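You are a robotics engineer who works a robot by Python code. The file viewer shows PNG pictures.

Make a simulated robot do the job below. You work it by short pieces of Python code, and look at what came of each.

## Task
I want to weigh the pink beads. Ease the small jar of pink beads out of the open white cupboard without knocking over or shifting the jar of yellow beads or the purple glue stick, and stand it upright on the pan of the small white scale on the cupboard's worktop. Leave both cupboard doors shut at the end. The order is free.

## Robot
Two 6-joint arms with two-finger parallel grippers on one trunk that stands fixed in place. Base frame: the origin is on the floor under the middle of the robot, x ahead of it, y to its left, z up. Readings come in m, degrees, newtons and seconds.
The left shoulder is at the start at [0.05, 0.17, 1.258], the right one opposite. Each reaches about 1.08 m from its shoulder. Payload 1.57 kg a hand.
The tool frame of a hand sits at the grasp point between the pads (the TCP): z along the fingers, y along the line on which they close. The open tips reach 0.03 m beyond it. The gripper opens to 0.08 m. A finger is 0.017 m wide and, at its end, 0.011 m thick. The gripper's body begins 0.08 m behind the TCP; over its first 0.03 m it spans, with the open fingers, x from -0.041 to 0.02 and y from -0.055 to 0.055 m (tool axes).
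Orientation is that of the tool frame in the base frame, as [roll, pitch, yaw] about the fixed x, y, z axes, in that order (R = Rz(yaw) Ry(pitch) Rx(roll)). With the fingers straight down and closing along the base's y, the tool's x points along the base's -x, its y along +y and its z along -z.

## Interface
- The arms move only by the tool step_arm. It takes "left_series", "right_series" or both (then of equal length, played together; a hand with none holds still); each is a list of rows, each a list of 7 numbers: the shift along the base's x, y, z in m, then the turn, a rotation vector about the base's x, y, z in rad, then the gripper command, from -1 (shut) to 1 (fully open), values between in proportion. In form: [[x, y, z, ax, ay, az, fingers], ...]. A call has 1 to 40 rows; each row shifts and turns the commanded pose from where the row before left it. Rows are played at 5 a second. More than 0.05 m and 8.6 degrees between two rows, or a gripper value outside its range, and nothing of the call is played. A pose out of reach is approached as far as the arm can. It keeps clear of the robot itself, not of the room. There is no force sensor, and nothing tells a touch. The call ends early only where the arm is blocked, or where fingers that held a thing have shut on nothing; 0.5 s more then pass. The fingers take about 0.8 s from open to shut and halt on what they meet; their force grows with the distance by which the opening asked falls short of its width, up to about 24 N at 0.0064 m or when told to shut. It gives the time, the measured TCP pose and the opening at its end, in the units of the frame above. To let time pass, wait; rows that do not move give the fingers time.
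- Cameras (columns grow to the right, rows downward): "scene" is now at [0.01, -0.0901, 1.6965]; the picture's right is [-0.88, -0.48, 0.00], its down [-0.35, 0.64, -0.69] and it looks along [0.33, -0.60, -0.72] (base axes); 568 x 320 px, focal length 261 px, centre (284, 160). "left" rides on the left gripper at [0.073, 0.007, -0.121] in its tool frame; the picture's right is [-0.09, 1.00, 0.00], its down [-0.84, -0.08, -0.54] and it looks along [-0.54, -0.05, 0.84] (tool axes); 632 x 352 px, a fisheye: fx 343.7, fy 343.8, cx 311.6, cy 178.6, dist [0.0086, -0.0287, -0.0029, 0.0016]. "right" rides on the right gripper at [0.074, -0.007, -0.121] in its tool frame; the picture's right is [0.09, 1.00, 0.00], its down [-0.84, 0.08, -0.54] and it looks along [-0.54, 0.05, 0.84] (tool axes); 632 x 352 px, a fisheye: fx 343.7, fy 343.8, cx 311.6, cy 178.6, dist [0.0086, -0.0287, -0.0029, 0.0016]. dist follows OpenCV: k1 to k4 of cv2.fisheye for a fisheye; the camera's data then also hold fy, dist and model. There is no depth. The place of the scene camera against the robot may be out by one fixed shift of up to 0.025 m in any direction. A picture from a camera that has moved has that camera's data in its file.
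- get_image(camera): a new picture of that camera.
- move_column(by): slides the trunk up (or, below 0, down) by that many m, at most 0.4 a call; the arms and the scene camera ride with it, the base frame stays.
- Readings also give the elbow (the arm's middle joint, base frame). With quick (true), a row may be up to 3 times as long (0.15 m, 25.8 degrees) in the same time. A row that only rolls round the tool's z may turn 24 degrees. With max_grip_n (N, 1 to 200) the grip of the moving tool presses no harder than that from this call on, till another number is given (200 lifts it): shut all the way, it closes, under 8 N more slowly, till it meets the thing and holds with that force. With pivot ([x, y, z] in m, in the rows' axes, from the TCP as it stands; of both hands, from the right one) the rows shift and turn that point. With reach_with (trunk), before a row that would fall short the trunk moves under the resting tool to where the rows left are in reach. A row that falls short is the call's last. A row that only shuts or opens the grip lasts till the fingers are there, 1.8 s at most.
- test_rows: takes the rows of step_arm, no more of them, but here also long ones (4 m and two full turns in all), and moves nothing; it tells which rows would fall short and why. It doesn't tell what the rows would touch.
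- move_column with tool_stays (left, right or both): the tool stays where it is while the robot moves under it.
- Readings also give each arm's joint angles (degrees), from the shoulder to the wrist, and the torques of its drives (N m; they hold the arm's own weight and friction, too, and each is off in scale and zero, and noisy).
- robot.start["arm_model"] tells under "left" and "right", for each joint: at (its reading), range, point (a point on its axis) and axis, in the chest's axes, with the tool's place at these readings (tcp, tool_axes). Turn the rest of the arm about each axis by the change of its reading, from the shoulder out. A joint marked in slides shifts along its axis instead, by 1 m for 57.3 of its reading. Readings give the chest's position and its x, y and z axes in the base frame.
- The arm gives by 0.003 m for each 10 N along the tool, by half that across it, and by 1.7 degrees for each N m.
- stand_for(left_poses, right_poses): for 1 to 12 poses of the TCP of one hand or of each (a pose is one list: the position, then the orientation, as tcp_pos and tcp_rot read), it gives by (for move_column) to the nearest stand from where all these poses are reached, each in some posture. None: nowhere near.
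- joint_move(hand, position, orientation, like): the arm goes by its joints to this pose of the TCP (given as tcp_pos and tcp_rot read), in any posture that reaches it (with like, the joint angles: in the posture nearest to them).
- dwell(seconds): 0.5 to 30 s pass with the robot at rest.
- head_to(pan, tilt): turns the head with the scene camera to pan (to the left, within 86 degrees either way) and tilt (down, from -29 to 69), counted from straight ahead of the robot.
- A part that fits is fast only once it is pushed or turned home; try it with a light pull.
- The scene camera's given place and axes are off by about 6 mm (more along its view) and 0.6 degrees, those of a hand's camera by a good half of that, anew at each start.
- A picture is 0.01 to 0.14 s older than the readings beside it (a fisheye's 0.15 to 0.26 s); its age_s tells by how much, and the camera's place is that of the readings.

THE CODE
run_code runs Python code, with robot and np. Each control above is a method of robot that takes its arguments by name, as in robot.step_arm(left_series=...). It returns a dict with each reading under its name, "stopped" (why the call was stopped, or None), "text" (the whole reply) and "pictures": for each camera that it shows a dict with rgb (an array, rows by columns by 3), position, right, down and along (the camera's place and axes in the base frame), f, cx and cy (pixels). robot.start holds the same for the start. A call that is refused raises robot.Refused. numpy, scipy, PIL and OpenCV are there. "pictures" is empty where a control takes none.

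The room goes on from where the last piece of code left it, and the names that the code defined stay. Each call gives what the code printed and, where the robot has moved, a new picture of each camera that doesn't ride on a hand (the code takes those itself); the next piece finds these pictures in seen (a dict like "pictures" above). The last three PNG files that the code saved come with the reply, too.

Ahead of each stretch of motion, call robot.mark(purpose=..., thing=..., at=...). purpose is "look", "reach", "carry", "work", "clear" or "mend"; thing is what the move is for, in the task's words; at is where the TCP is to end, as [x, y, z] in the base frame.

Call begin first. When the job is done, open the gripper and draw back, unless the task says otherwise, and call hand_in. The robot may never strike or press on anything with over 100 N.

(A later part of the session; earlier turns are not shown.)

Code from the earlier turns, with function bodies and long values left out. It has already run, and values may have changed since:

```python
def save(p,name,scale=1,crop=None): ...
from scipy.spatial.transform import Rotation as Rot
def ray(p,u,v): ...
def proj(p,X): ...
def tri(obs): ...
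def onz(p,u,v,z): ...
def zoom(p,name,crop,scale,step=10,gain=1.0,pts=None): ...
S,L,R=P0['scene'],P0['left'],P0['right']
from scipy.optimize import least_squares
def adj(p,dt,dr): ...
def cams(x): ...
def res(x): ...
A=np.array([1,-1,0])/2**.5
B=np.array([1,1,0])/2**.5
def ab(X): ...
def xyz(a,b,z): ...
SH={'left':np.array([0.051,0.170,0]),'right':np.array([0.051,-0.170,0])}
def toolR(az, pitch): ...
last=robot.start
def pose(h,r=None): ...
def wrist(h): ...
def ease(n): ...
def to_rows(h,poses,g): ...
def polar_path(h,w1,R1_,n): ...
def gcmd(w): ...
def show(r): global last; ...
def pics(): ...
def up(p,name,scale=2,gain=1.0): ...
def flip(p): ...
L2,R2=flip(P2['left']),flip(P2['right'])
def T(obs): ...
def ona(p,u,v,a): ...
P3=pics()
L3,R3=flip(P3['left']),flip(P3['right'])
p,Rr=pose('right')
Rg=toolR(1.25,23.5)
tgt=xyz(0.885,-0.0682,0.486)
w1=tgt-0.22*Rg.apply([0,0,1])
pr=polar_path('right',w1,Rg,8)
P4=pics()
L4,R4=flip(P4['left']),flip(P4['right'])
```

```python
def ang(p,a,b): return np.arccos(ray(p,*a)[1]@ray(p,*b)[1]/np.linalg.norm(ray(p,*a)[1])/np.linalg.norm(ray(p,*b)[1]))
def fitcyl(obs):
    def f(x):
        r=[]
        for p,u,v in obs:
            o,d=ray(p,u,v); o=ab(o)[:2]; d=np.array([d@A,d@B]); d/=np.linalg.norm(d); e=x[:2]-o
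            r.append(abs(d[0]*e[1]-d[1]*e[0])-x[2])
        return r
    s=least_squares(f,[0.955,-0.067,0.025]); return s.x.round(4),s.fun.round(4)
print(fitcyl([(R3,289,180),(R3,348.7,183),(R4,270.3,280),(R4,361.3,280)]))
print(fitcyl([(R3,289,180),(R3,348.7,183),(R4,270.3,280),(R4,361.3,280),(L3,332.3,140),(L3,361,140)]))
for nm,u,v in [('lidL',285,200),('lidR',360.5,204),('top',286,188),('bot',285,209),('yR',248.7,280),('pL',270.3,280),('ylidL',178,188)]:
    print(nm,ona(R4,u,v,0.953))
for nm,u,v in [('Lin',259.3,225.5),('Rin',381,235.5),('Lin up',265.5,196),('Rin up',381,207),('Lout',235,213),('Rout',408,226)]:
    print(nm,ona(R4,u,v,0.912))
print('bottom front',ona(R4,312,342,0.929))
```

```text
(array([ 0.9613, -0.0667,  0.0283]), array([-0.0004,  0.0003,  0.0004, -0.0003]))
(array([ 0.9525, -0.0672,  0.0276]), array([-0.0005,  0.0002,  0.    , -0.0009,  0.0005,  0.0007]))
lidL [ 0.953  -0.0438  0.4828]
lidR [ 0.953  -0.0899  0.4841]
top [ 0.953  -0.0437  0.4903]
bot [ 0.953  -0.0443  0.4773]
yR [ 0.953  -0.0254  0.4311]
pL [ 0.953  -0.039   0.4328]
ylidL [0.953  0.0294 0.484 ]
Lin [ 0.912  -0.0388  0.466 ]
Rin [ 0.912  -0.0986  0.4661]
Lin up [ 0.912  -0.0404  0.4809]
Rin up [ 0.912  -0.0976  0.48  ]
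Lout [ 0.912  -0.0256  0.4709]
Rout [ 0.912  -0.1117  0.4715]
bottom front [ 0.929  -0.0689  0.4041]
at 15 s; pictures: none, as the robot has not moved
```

```python
def line(d,n,g):
    s=np.diff(np.r_[0,ease(n)]); return [[*map(float,np.array(d)*k),0,0,0,float(g)] for k in s]
show(robot.step_arm(right_series=line(xyz(0.063,0.0017,0),7,gcmd(0.052))))
P5=pics(); L5,R5=flip(P5['left']),flip(P5['right'])
zoom(R5,'r.png',(80,100,550,352),3,20,gain=1.5)
zoom(L5,'l.png',(290,70,430,175),8,10,gain=1.8)
```

```text
stopped None t 16.9 chest [0.0011, -0.0002, 0.5749]
left tcp ab [0.4817 0.1926 0.4329] [-179.8, 50.1, 115.3] open 0.08 q [-31.9, 0.0, 0.5, 0.5, 33.2, -49.9, -45.4] tau [0.04, -0.08, -0.27, -0.02, 0.34, 0.39, 0.0]
right tcp ab [ 0.9487 -0.0663  0.4856] [-179.9, 66.6, 136.2] open 0.0521 q [43.5, 0.0, 5.5, 5.5, -1.1, -23.3, 1.1] tau [-0.37, -0.01, -0.44, -0.45, -0.09, 0.87, 0.03]
at 17 s; pictures: scene, r.png, l.png
```

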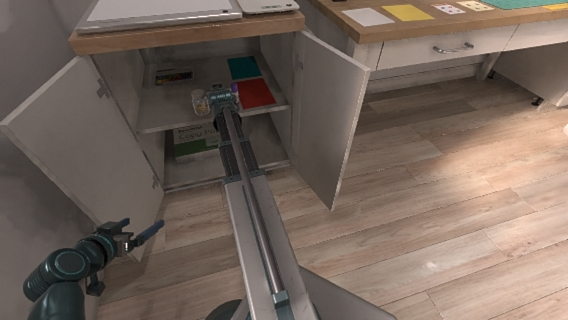

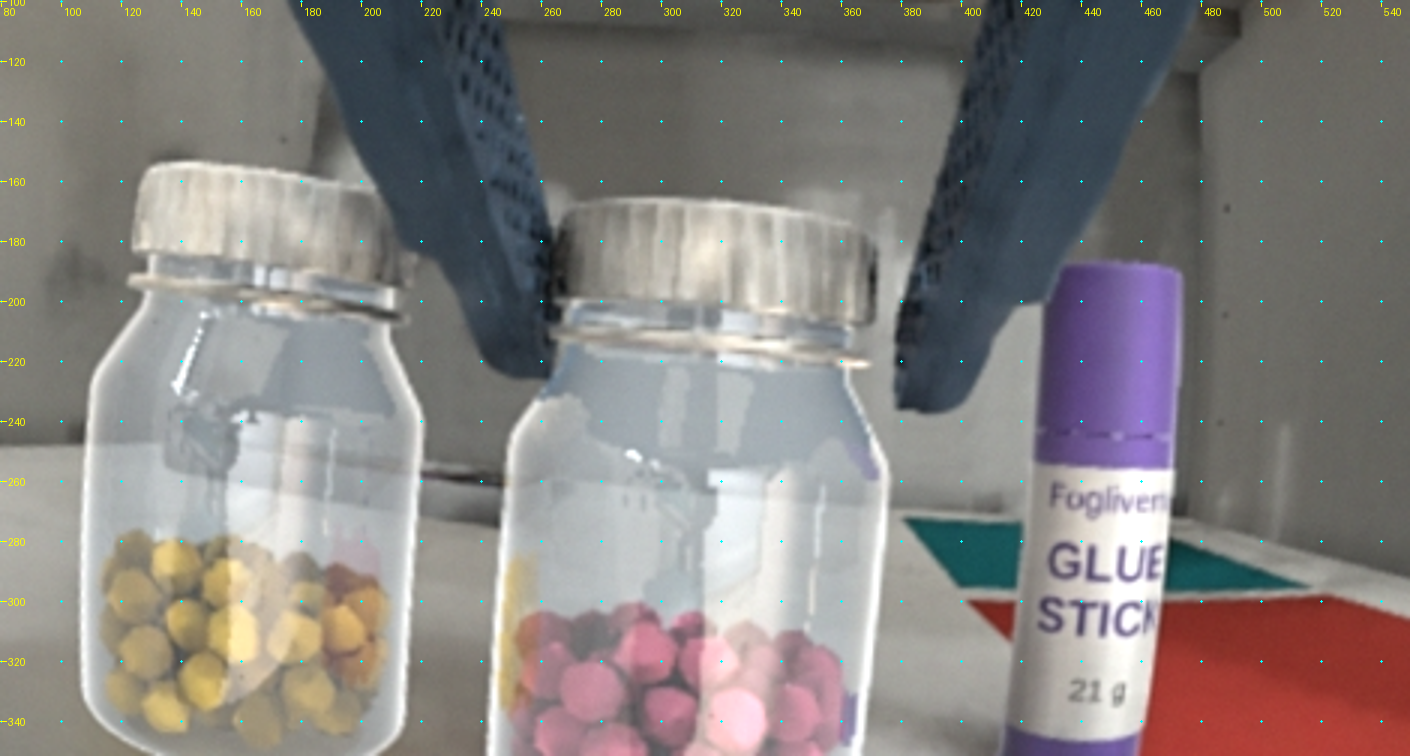

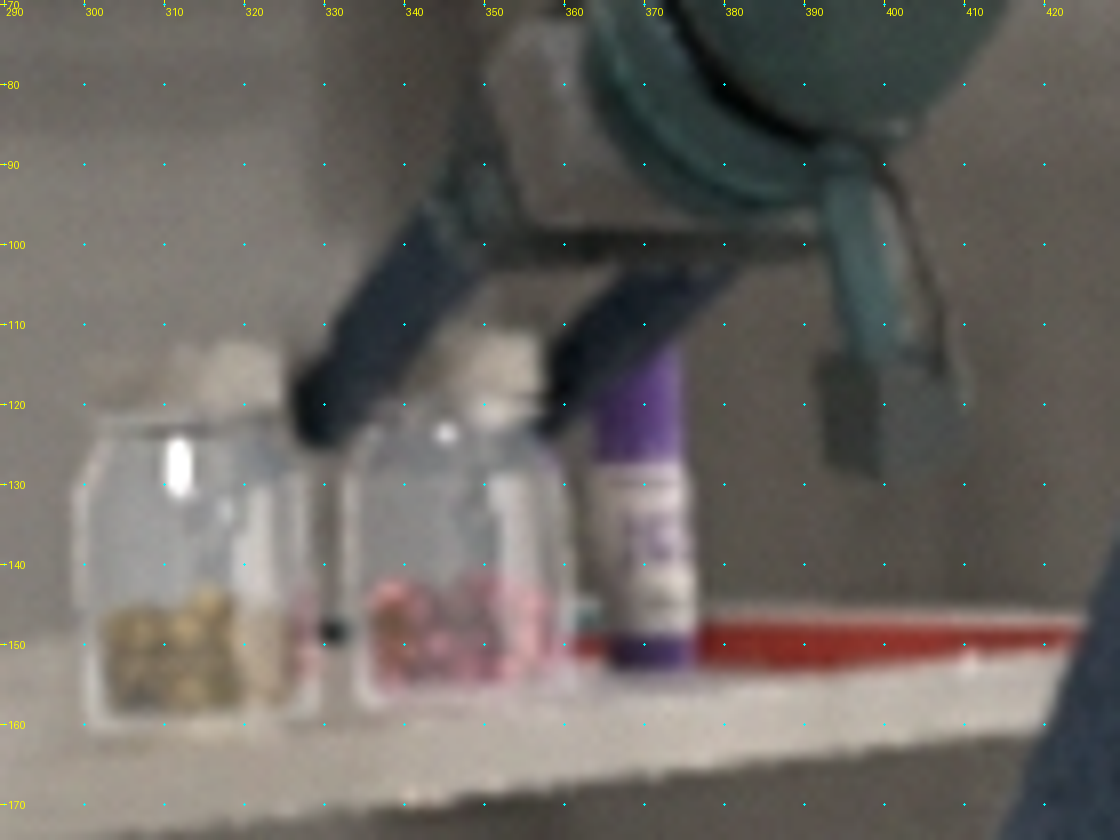

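```python
rows=[[*map(float,xyz(0,0.002,0)),0,0,0,gcmd(0.052)],[0,0,0,0,0,0,-1]]
show(robot.step_arm(right_series=rows,max_grip_n=18))
P6=pics(); L6,R6=flip(P6['left']),flip(P6['right']); grasp=dict(last)
zoom(R6,'r0.png',(80,100,550,352),2,20,gain=1.5)
if 0.04<last['right_opening']<0.05:
    robot.mark(purpose='carry',thing='small jar of pink beads',at=[float(x) for x in xyz(0.98,-0.27,0.85)])
    show(robot.move_column(by=0.015))
    P7=pics(); L7,R7=flip(P7['left']),flip(P7['right'])
    zoom(R7,'r.png',(80,100,550,352),2,20,gain=1.5)
    zoom(L7,'l.png',(290,70,430,175),8,10,gain=1.8)
```

```text
stopped None t 17.9 chest [0.001, -0.0001, 0.5749]
left tcp ab [0.4817 0.1926 0.433 ] [-179.8, 50.1, 115.3] open 0.08 q [-31.9, 0.0, 0.5, 0.5, 33.2, -49.9, -45.4] tau [0.1, -0.09, -0.27, -0.03, 0.35, 0.4, 0.01]
right tcp ab [ 0.9492 -0.0636  0.4859] [-179.9, 66.6, 136.2] open 0.0447 q [43.3, 0.0, 5.5, 5.5, -1.6, -23.4, 1.6] tau [0.19, -0.01, 0.8, 0.64, 0.05, 0.69, -0.06]
stopped None t 18.7 chest [-0.0008, -0.0009, 0.5902]
left tcp ab [0.4812 0.1941 0.4496] [180.0, 49.9, 115.3] open 0.08 q [-31.9, 0.0, 0.5, 0.5, 33.1, -50.0, -45.3] tau [0.01, -0.08, -0.29, -0.27, 0.43, 0.47, -0.02]
right tcp ab [ 0.9484 -0.0635  0.5018] [-179.9, 66.6, 136.2] open 0.0447 q [43.3, 0.0, 5.5, 5.5, -1.5, -23.3, 1.6] tau [-0.25, -0.01, -0.3, -0.33, -0.04, 1.07, 0.0]
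at 19 s; pictures: scene, r0.png, r.png, l.png
```

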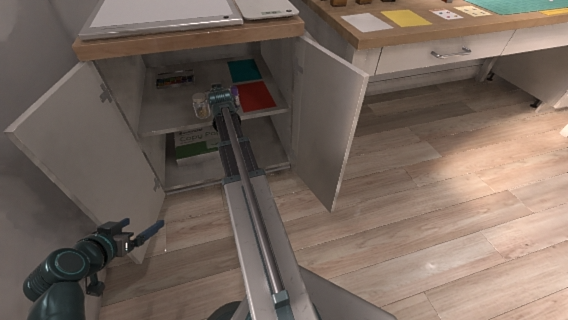

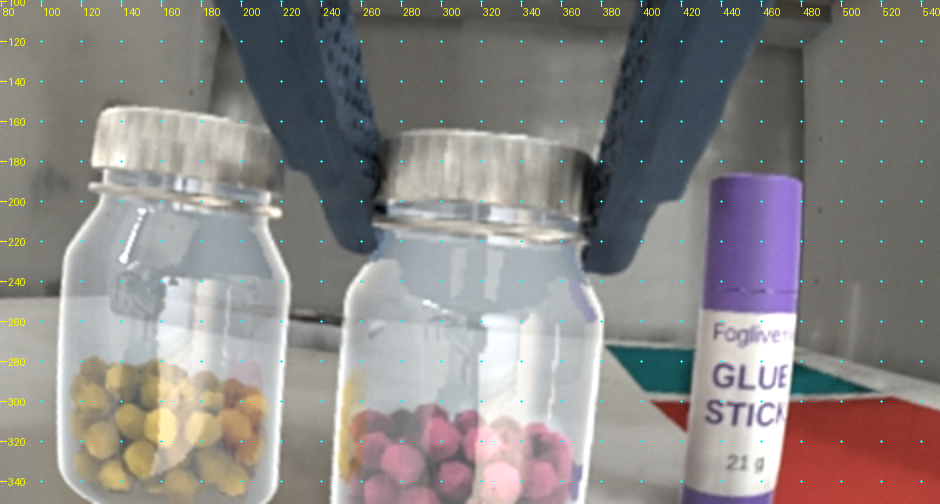

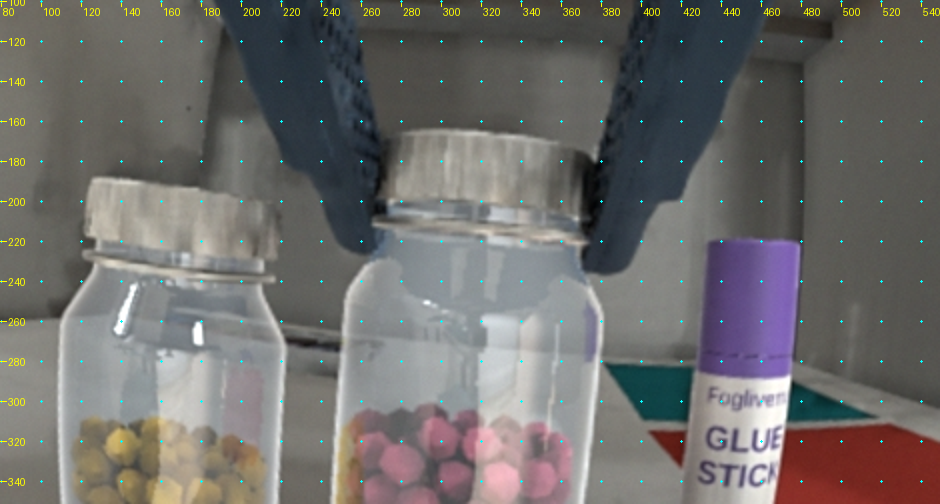

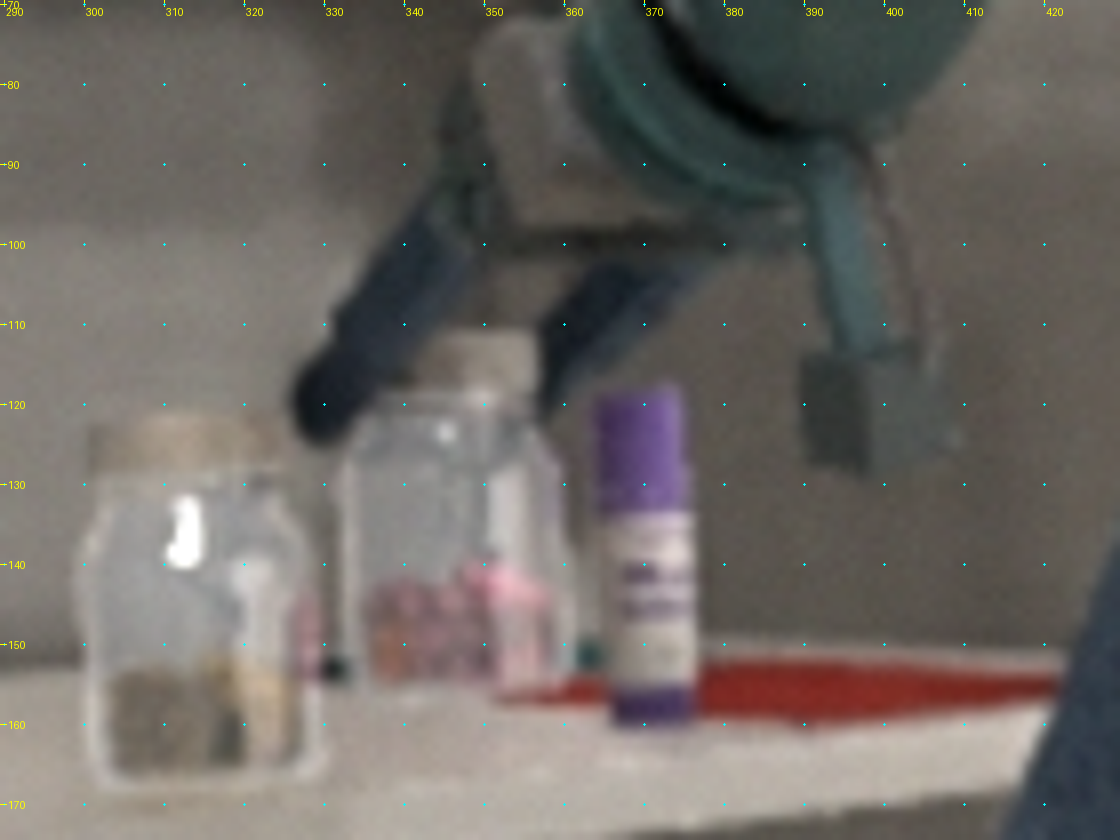

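```python
def polar(h):
    p,_=pose(h); d=ab(p-SH[h]); return np.hypot(d[0],d[1]),np.degrees(np.arctan2(d[1],d[0]))
def swing(h,rs,azs):
    p,Rr=pose(h); r0,a0=polar(h); out=[]
    for r_,a_ in zip(rs,azs):
        out.append((SH[h]+xyz(r_*np.cos(np.radians(a_)),r_*np.sin(np.radians(a_)),p[2]),Rot.from_euler('z',a_-a0,degrees=True)*Rr))
    return out
r0,a0=polar('right'); n=16
rs=r0+(0.635-r0)*np.r_[ease(14),1,1]; azs=a0+(-12.8-a0)*np.r_[np.zeros(6),ease(10)]
pr=swing('right',rs,azs); print([ab(p)[:2].round(3).tolist() for p,_ in pr])
rows=to_rows('right',pr,-1); t=robot.test_rows(right_series=rows)['text']; print(t)
if 'every row' in t:
    show(robot.step_arm(right_series=rows))
    P8=pics(); up(P8['left'],'l.png',gain=1.4); up(P8['right'],'r.png')
```

```text
[[0.946, -0.064], [0.94, -0.064], [0.93, -0.064], [0.917, -0.064], [0.902, -0.065], [0.886, -0.065], [0.87, -0.071], [0.853, -0.084], [0.837, -0.103], [0.821, -0.125], [0.807, -0.148], [0.794, -0.171], [0.784, -0.192], [0.779, -0.209], [0.776, -0.22], [0.776, -0.225]]
every row is in reach
stopped None t 22.2 chest [-0.001, -0.0009, 0.5901]
left tcp ab [0.4811 0.194  0.4497] [180.0, 49.9, 115.3] open 0.08 q [-31.9, 0.0, 0.5, 0.5, 33.1, -50.0, -45.4] tau [-0.04, -0.09, 0.0, -0.3, 0.33, 0.41, 0.01]
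right tcp ab [ 0.7754 -0.2257  0.502 ] [179.9, 66.7, 121.7] open 0.0447 q [57.7, 0.0, 0.9, 0.9, -1.0, -23.2, 1.1] tau [-0.49, -0.01, -0.38, -0.41, -0.12, 0.96, 0.05]
at 22 s; pictures: scene, l.png, r.png
```

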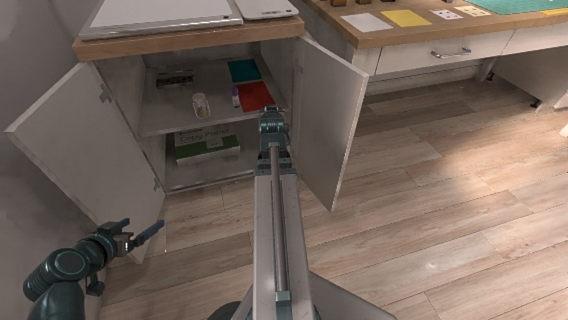

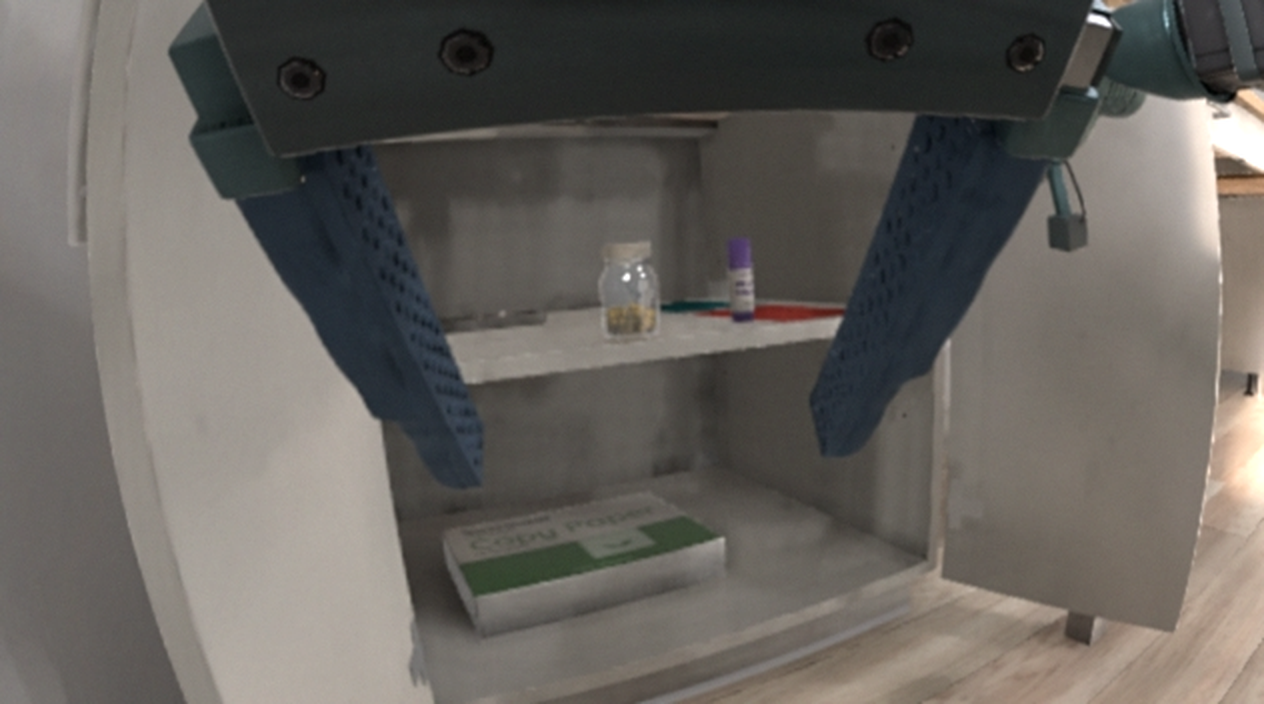

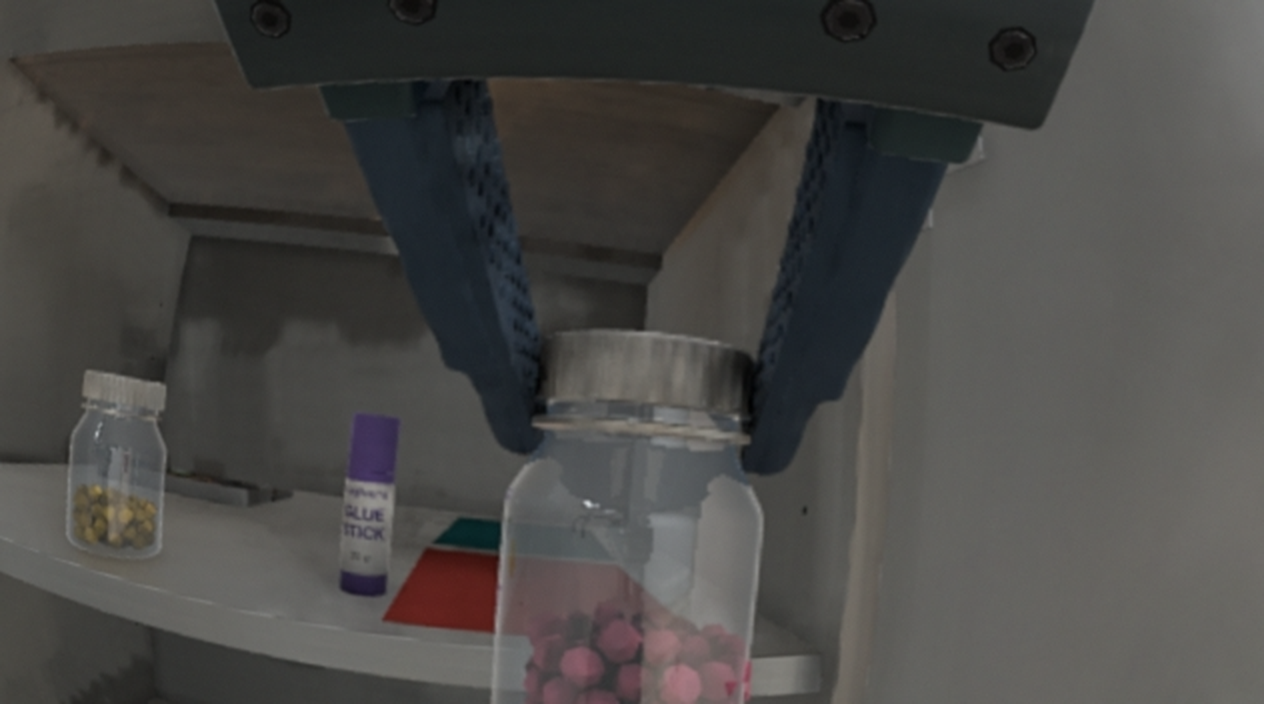

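```python
show(robot.move_column(by=0.37))
P9=pics()
if last['stopped'] is None and last['right_opening']>0.04:
    r0,a0=polar('right'); n=11
    pr=swing('right',r0+(0.846-r0)*ease(n),np.full(n,a0)); print(ab(pr[-1][0]))
    show(robot.step_arm(right_series=to_rows('right',pr,-1)))
    P10=pics(); L10=flip(P10['left']); up(P10['right'],'r.png'); zoom(L10,'l.png',(330,80,500,200),8,10); zoom(P10['scene'],'s.png',(220,60,330,160),8,10)
```

```text
stopped None t 26.9 chest [0.0006, 0.0003, 0.9593]
left tcp ab [0.4811 0.1932 0.8188] [-179.8, 50.2, 115.1] open 0.08 q [-31.8, 0.0, 0.5, 0.5, 33.3, -49.9, -45.5] tau [0.42, -0.08, -0.23, -0.24, 0.42, 0.42, -0.03]
right tcp ab [ 0.7744 -0.2249  0.8726] [179.9, 66.8, 121.8] open 0.0447 q [57.6, 0.0, 0.9, 0.9, -1.2, -23.2, 1.3] tau [-0.16, -0.01, -0.32, -0.34, -0.04, 1.07, -0.01]
[ 0.9811 -0.272   0.8726]
stopped None t 29.8 chest [0.0007, -0.0, 0.9594]
left tcp ab [0.4812 0.1934 0.8188] [-179.8, 50.2, 115.1] open 0.08 q [-31.8, 0.0, 0.5, 0.5, 33.4, -49.9, -45.6] tau [-0.01, -0.08, 0.0, 0.25, 0.34, 0.4, 0.0]
right tcp ab [ 0.982  -0.2724  0.8721] [179.9, 66.9, 121.8] open 0.0447 q [57.7, 0.0, 7.0, 7.0, -1.0, -23.0, 1.1] tau [-0.15, 0.0, -0.25, -0.27, -0.01, 0.98, -0.01]
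at 30 s; pictures: scene, r.png, l.png, s.png
```

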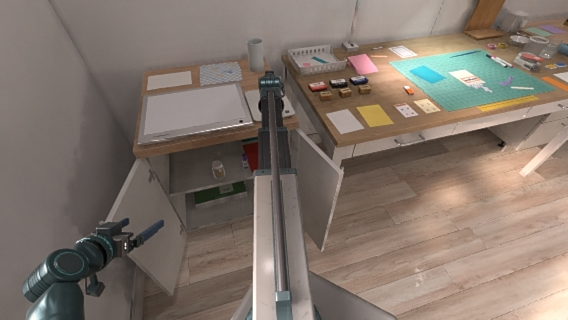

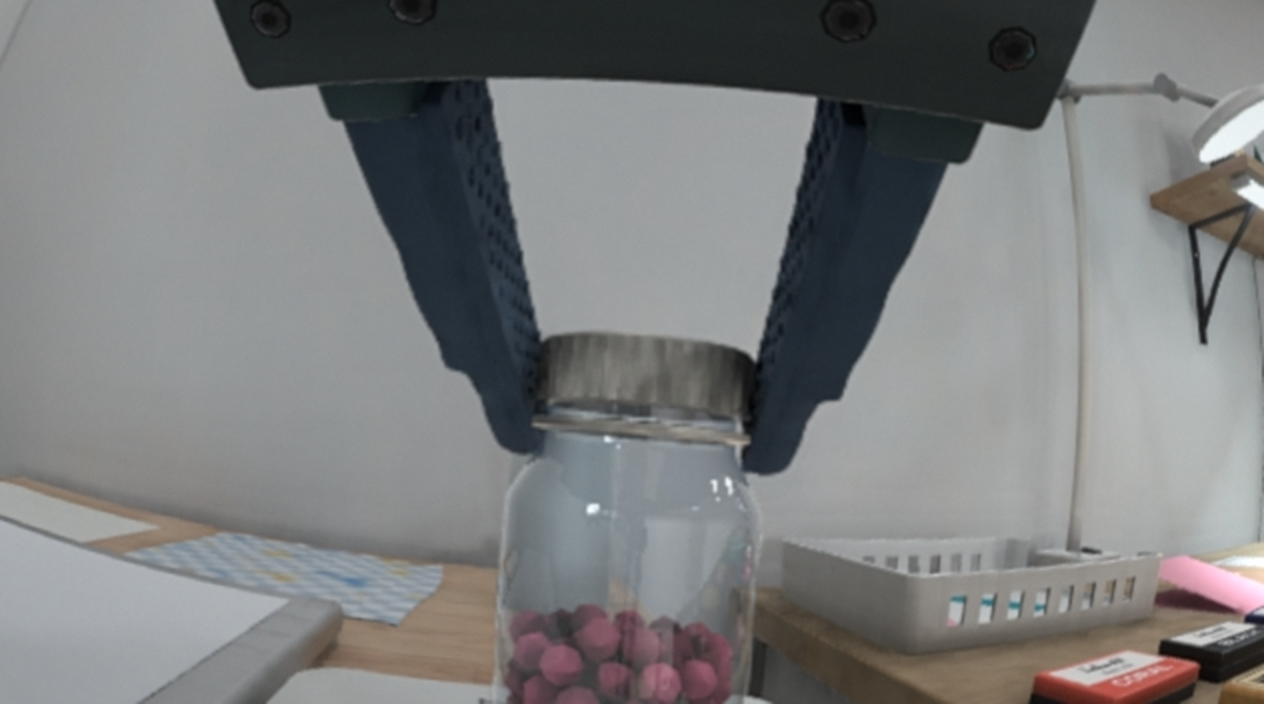

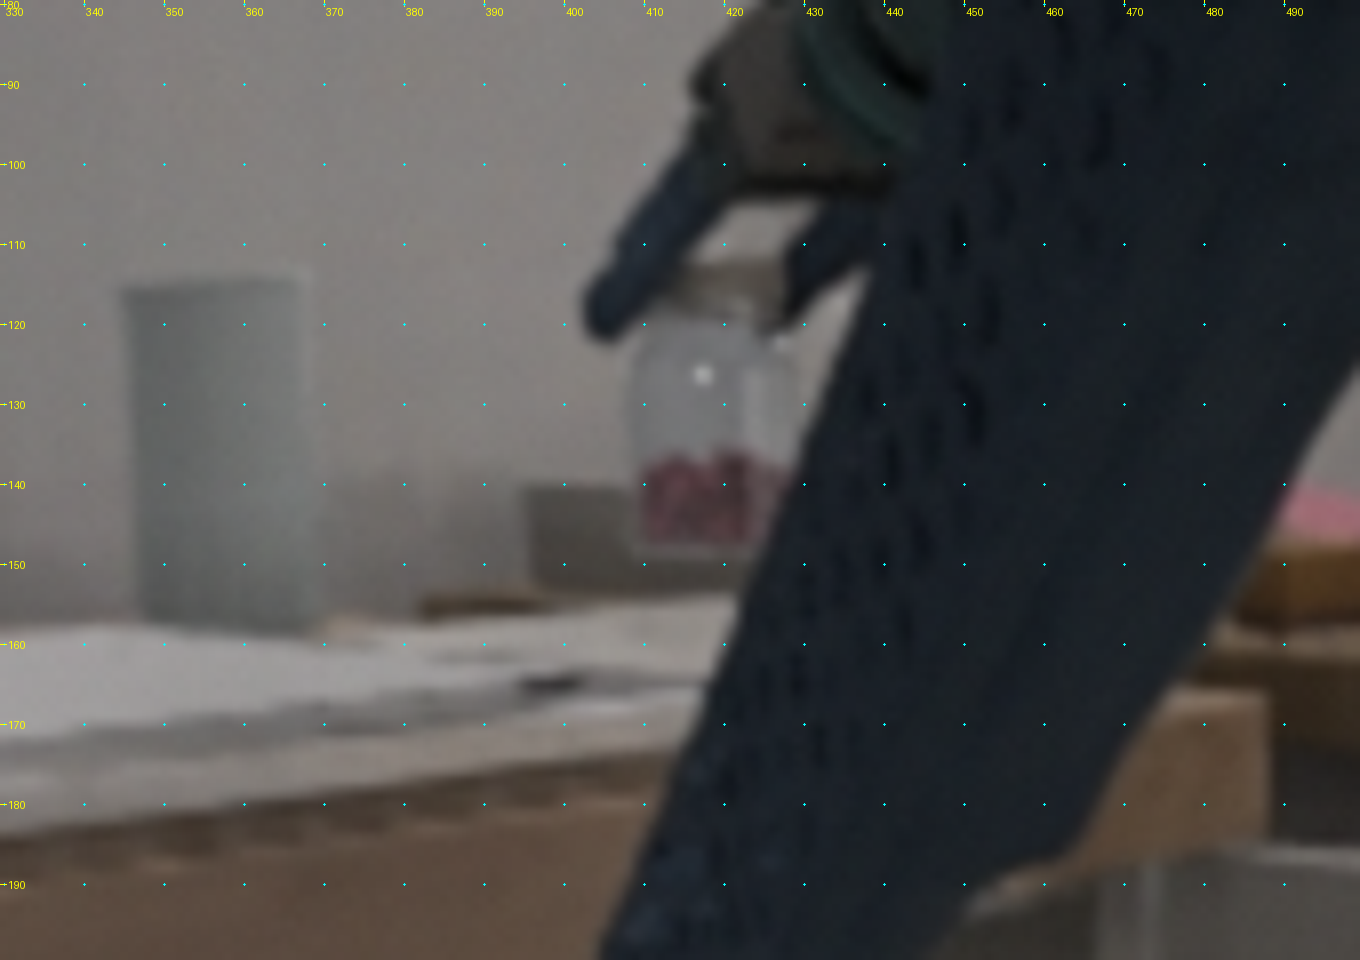

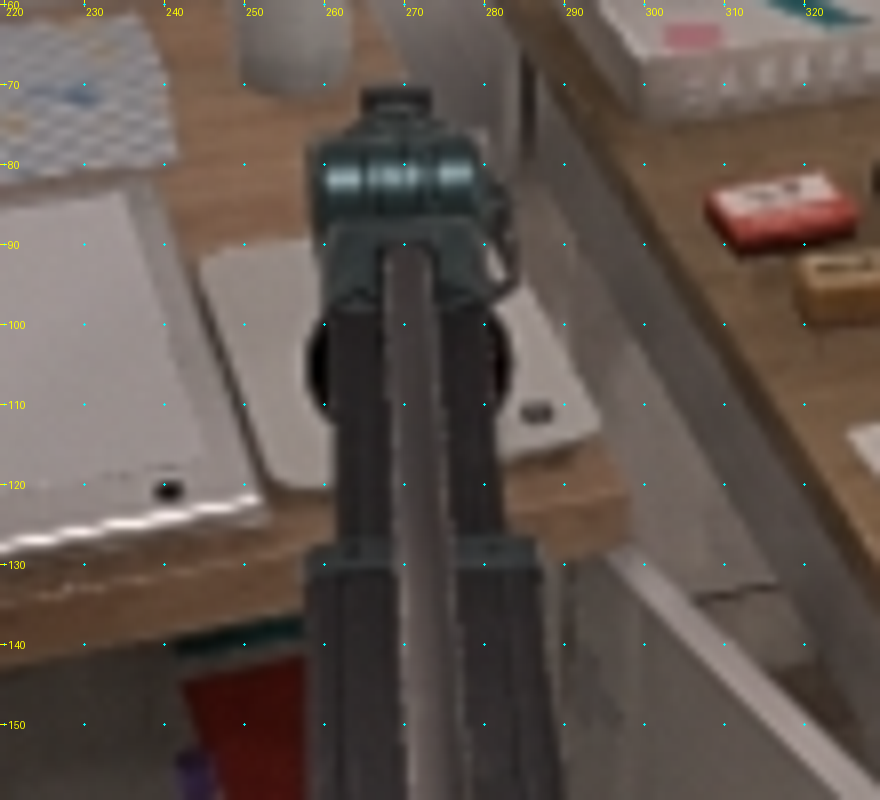

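```python
show(robot.move_column(by=-0.0215))
P11=pics(); L11=flip(P11['left']); up(P11['right'],'r.png'); zoom(L11,'l.png',(370,100,460,180),12,10,gain=1.4)
```

```text
stopped None t 30.7 chest [0.0009, 0.0001, 0.9388]
left tcp ab [0.4811 0.1915 0.7967] [-179.9, 50.1, 115.2] open 0.08 q [-31.8, 0.0, 0.5, 0.5, 33.3, -49.9, -45.5] tau [0.31, -0.07, -0.1, 0.25, 0.32, 0.4, 0.0]
right tcp ab [ 0.982  -0.2724  0.8519] [179.9, 66.9, 121.8] open 0.0447 q [57.7, 0.0, 7.0, 7.0, -1.0, -23.0, 1.1] tau [-0.21, -0.01, -0.29, -0.3, 0.01, 0.91, -0.02]
at 31 s; pictures: scene, r.png, l.png
```

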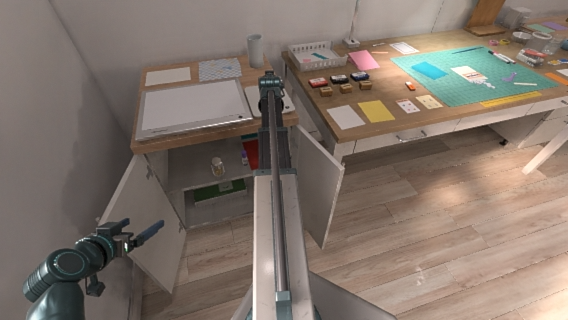

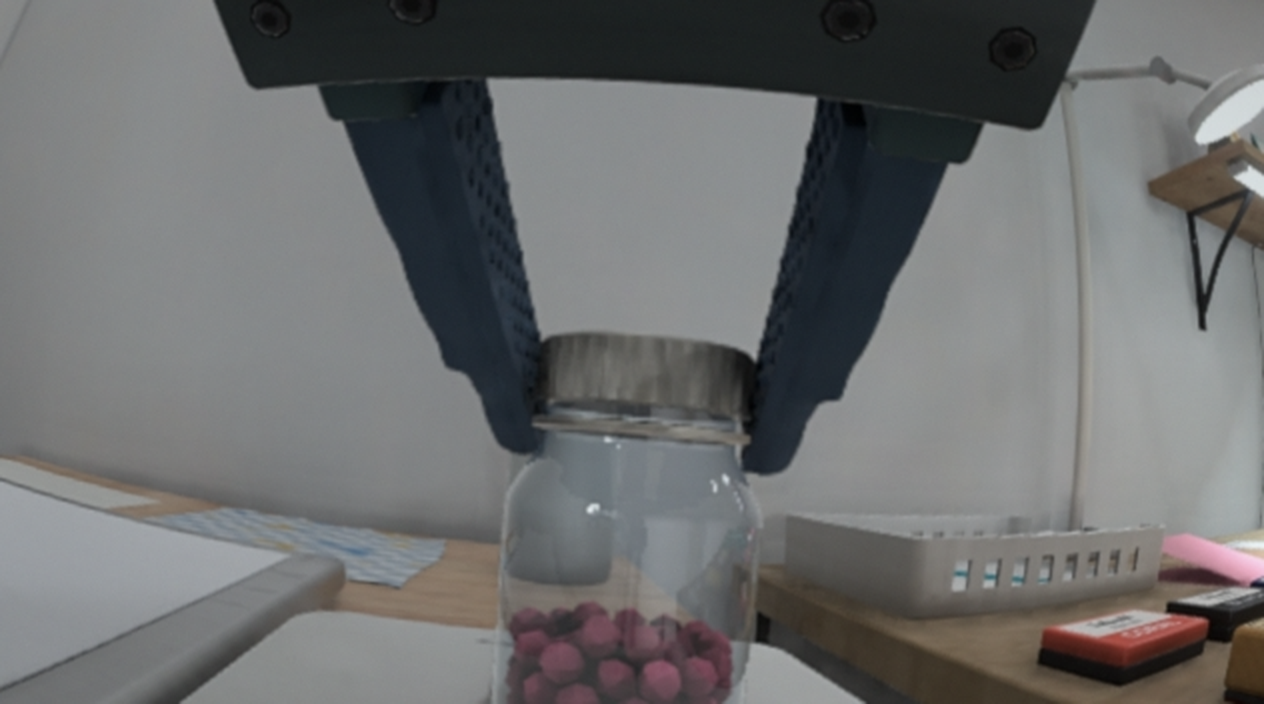

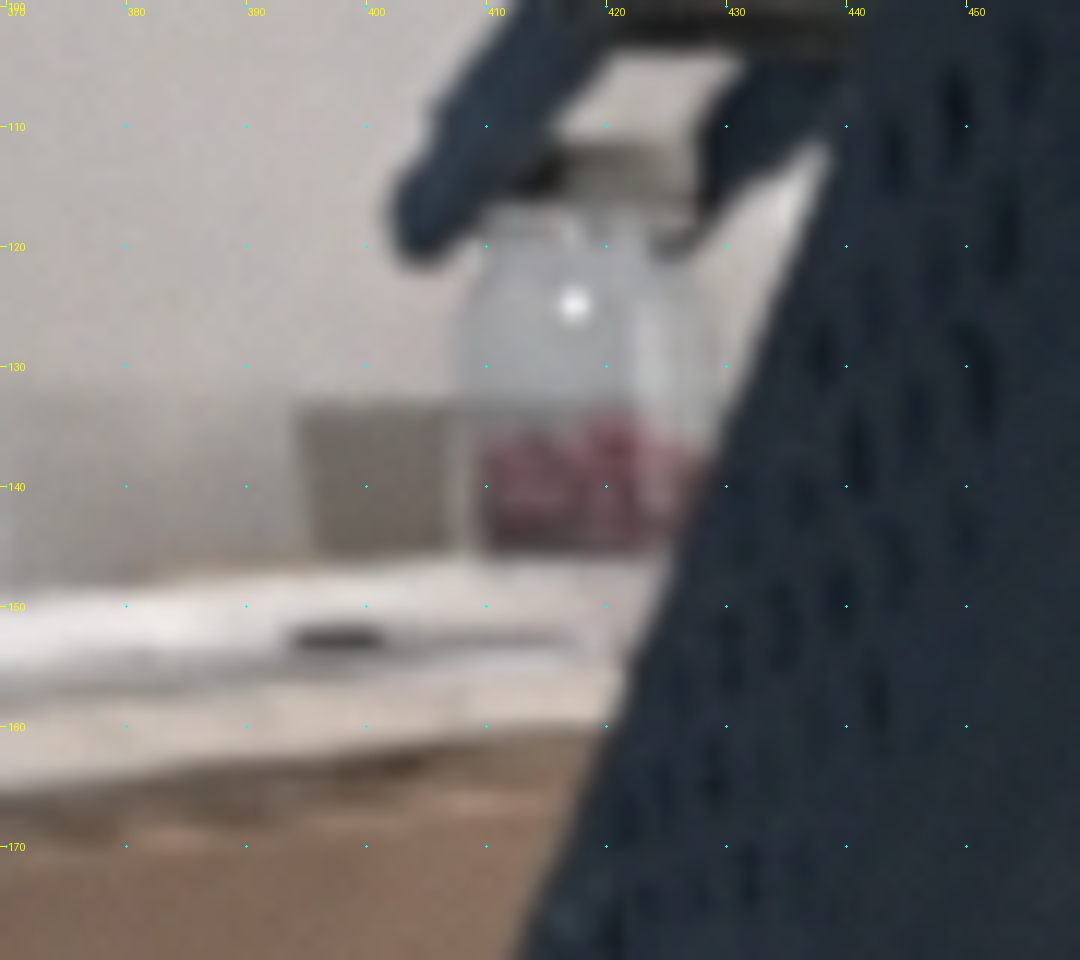

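```python
try:
    show(robot.move_column(by=-0.002))
except robot.Refused as e: print(e)
P12=pics(); up(P12['right'],'r.png')
```

```text
stopped None t 31.3 chest [0.0007, -0.0005, 0.9363]
left tcp ab [0.481  0.1935 0.7951] [-179.9, 50.1, 115.2] open 0.08 q [-31.8, 0.0, 0.5, 0.5, 33.2, -50.0, -45.5] tau [0.13, -0.08, 0.03, 0.31, 0.37, 0.48, 0.0]
right tcp ab [ 0.9817 -0.2729  0.8497] [-179.9, 66.9, 121.9] open 0.0447 q [57.8, 0.0, 7.0, 7.0, -1.0, -23.0, 1.1] tau [-0.7, 0.0, -0.37, -0.63, 0.08, 0.25, -0.01]
at 31 s; pictures: scene, r.png
```

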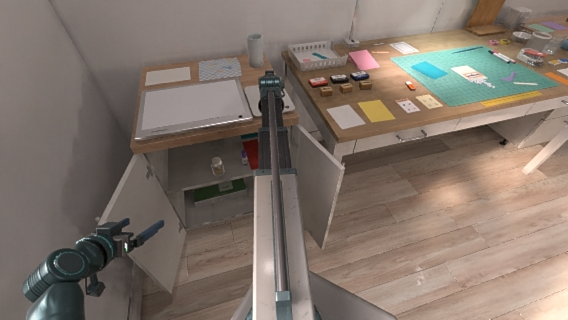

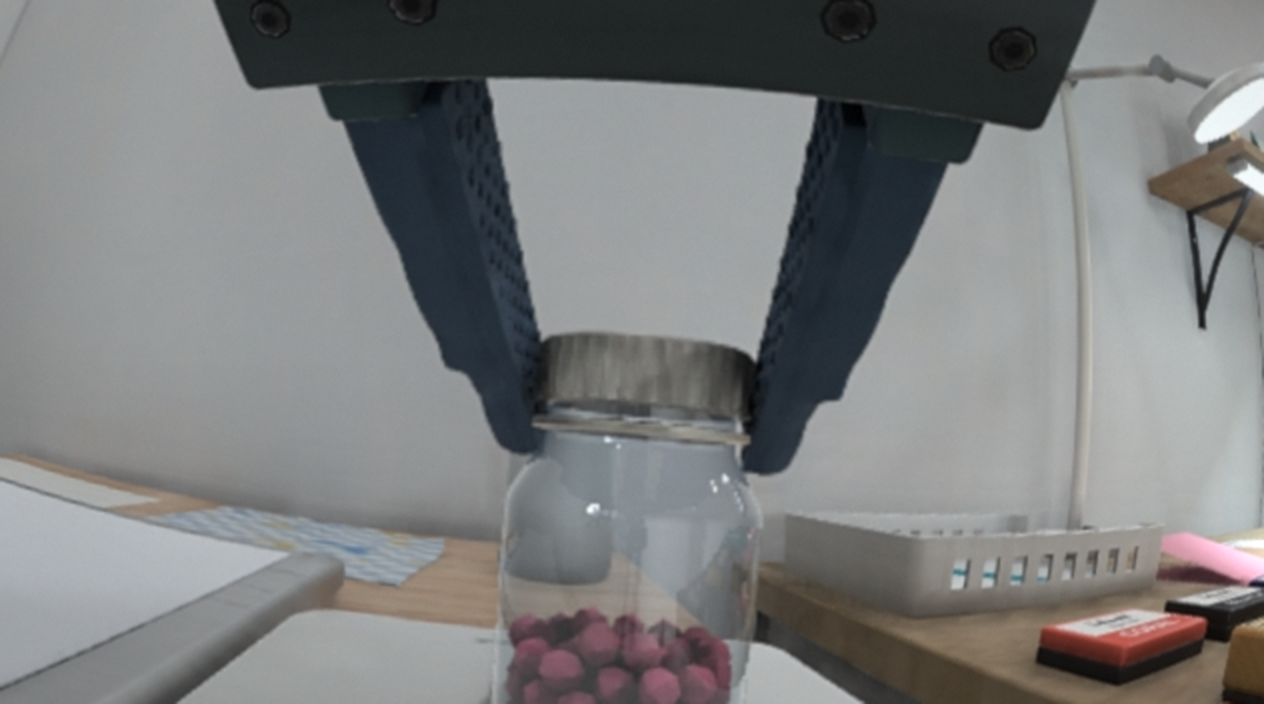

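```python
r0,a0=polar('right'); n=9
pr=swing('right',r0+(0.66-r0)*ease(n),np.full(n,a0))
robot.mark(purpose='clear',thing='small jar of pink beads',at=[float(x) for x in pr[-1][0]])
g=gcmd(0.07)
show(robot.step_arm(right_series=[[0,0,0,0,0,0,g]]+to_rows('right',pr,g)))
P13=pics(); up(P13['right'],'r.png')
zoom(P3['scene'],'s.png',(0,20,400,250),4,20,gain=1.3)
zoom(L2,'l.png',(450,130,632,352),5,10,gain=1.3)
```

```text
stopped None t 34.5 chest [0.0007, -0.0006, 0.9364]
left tcp ab [0.4812 0.1934 0.7951] [-179.9, 50.1, 115.2] open 0.08 q [-31.8, 0.0, 0.5, 0.5, 33.2, -50.0, -45.4] tau [0.08, -0.07, -0.08, -0.01, 0.34, 0.4, 0.01]
right tcp ab [ 0.8004 -0.2312  0.85  ] [-179.9, 66.9, 121.9] open 0.0698 q [57.6, 0.0, 1.7, 1.7, -1.3, -22.9, 1.4] tau [0.1, -0.01, 0.1, 0.05, -0.03, 0.81, 0.0]
at 34 s; pictures: scene, r.png, s.png, l.png
```

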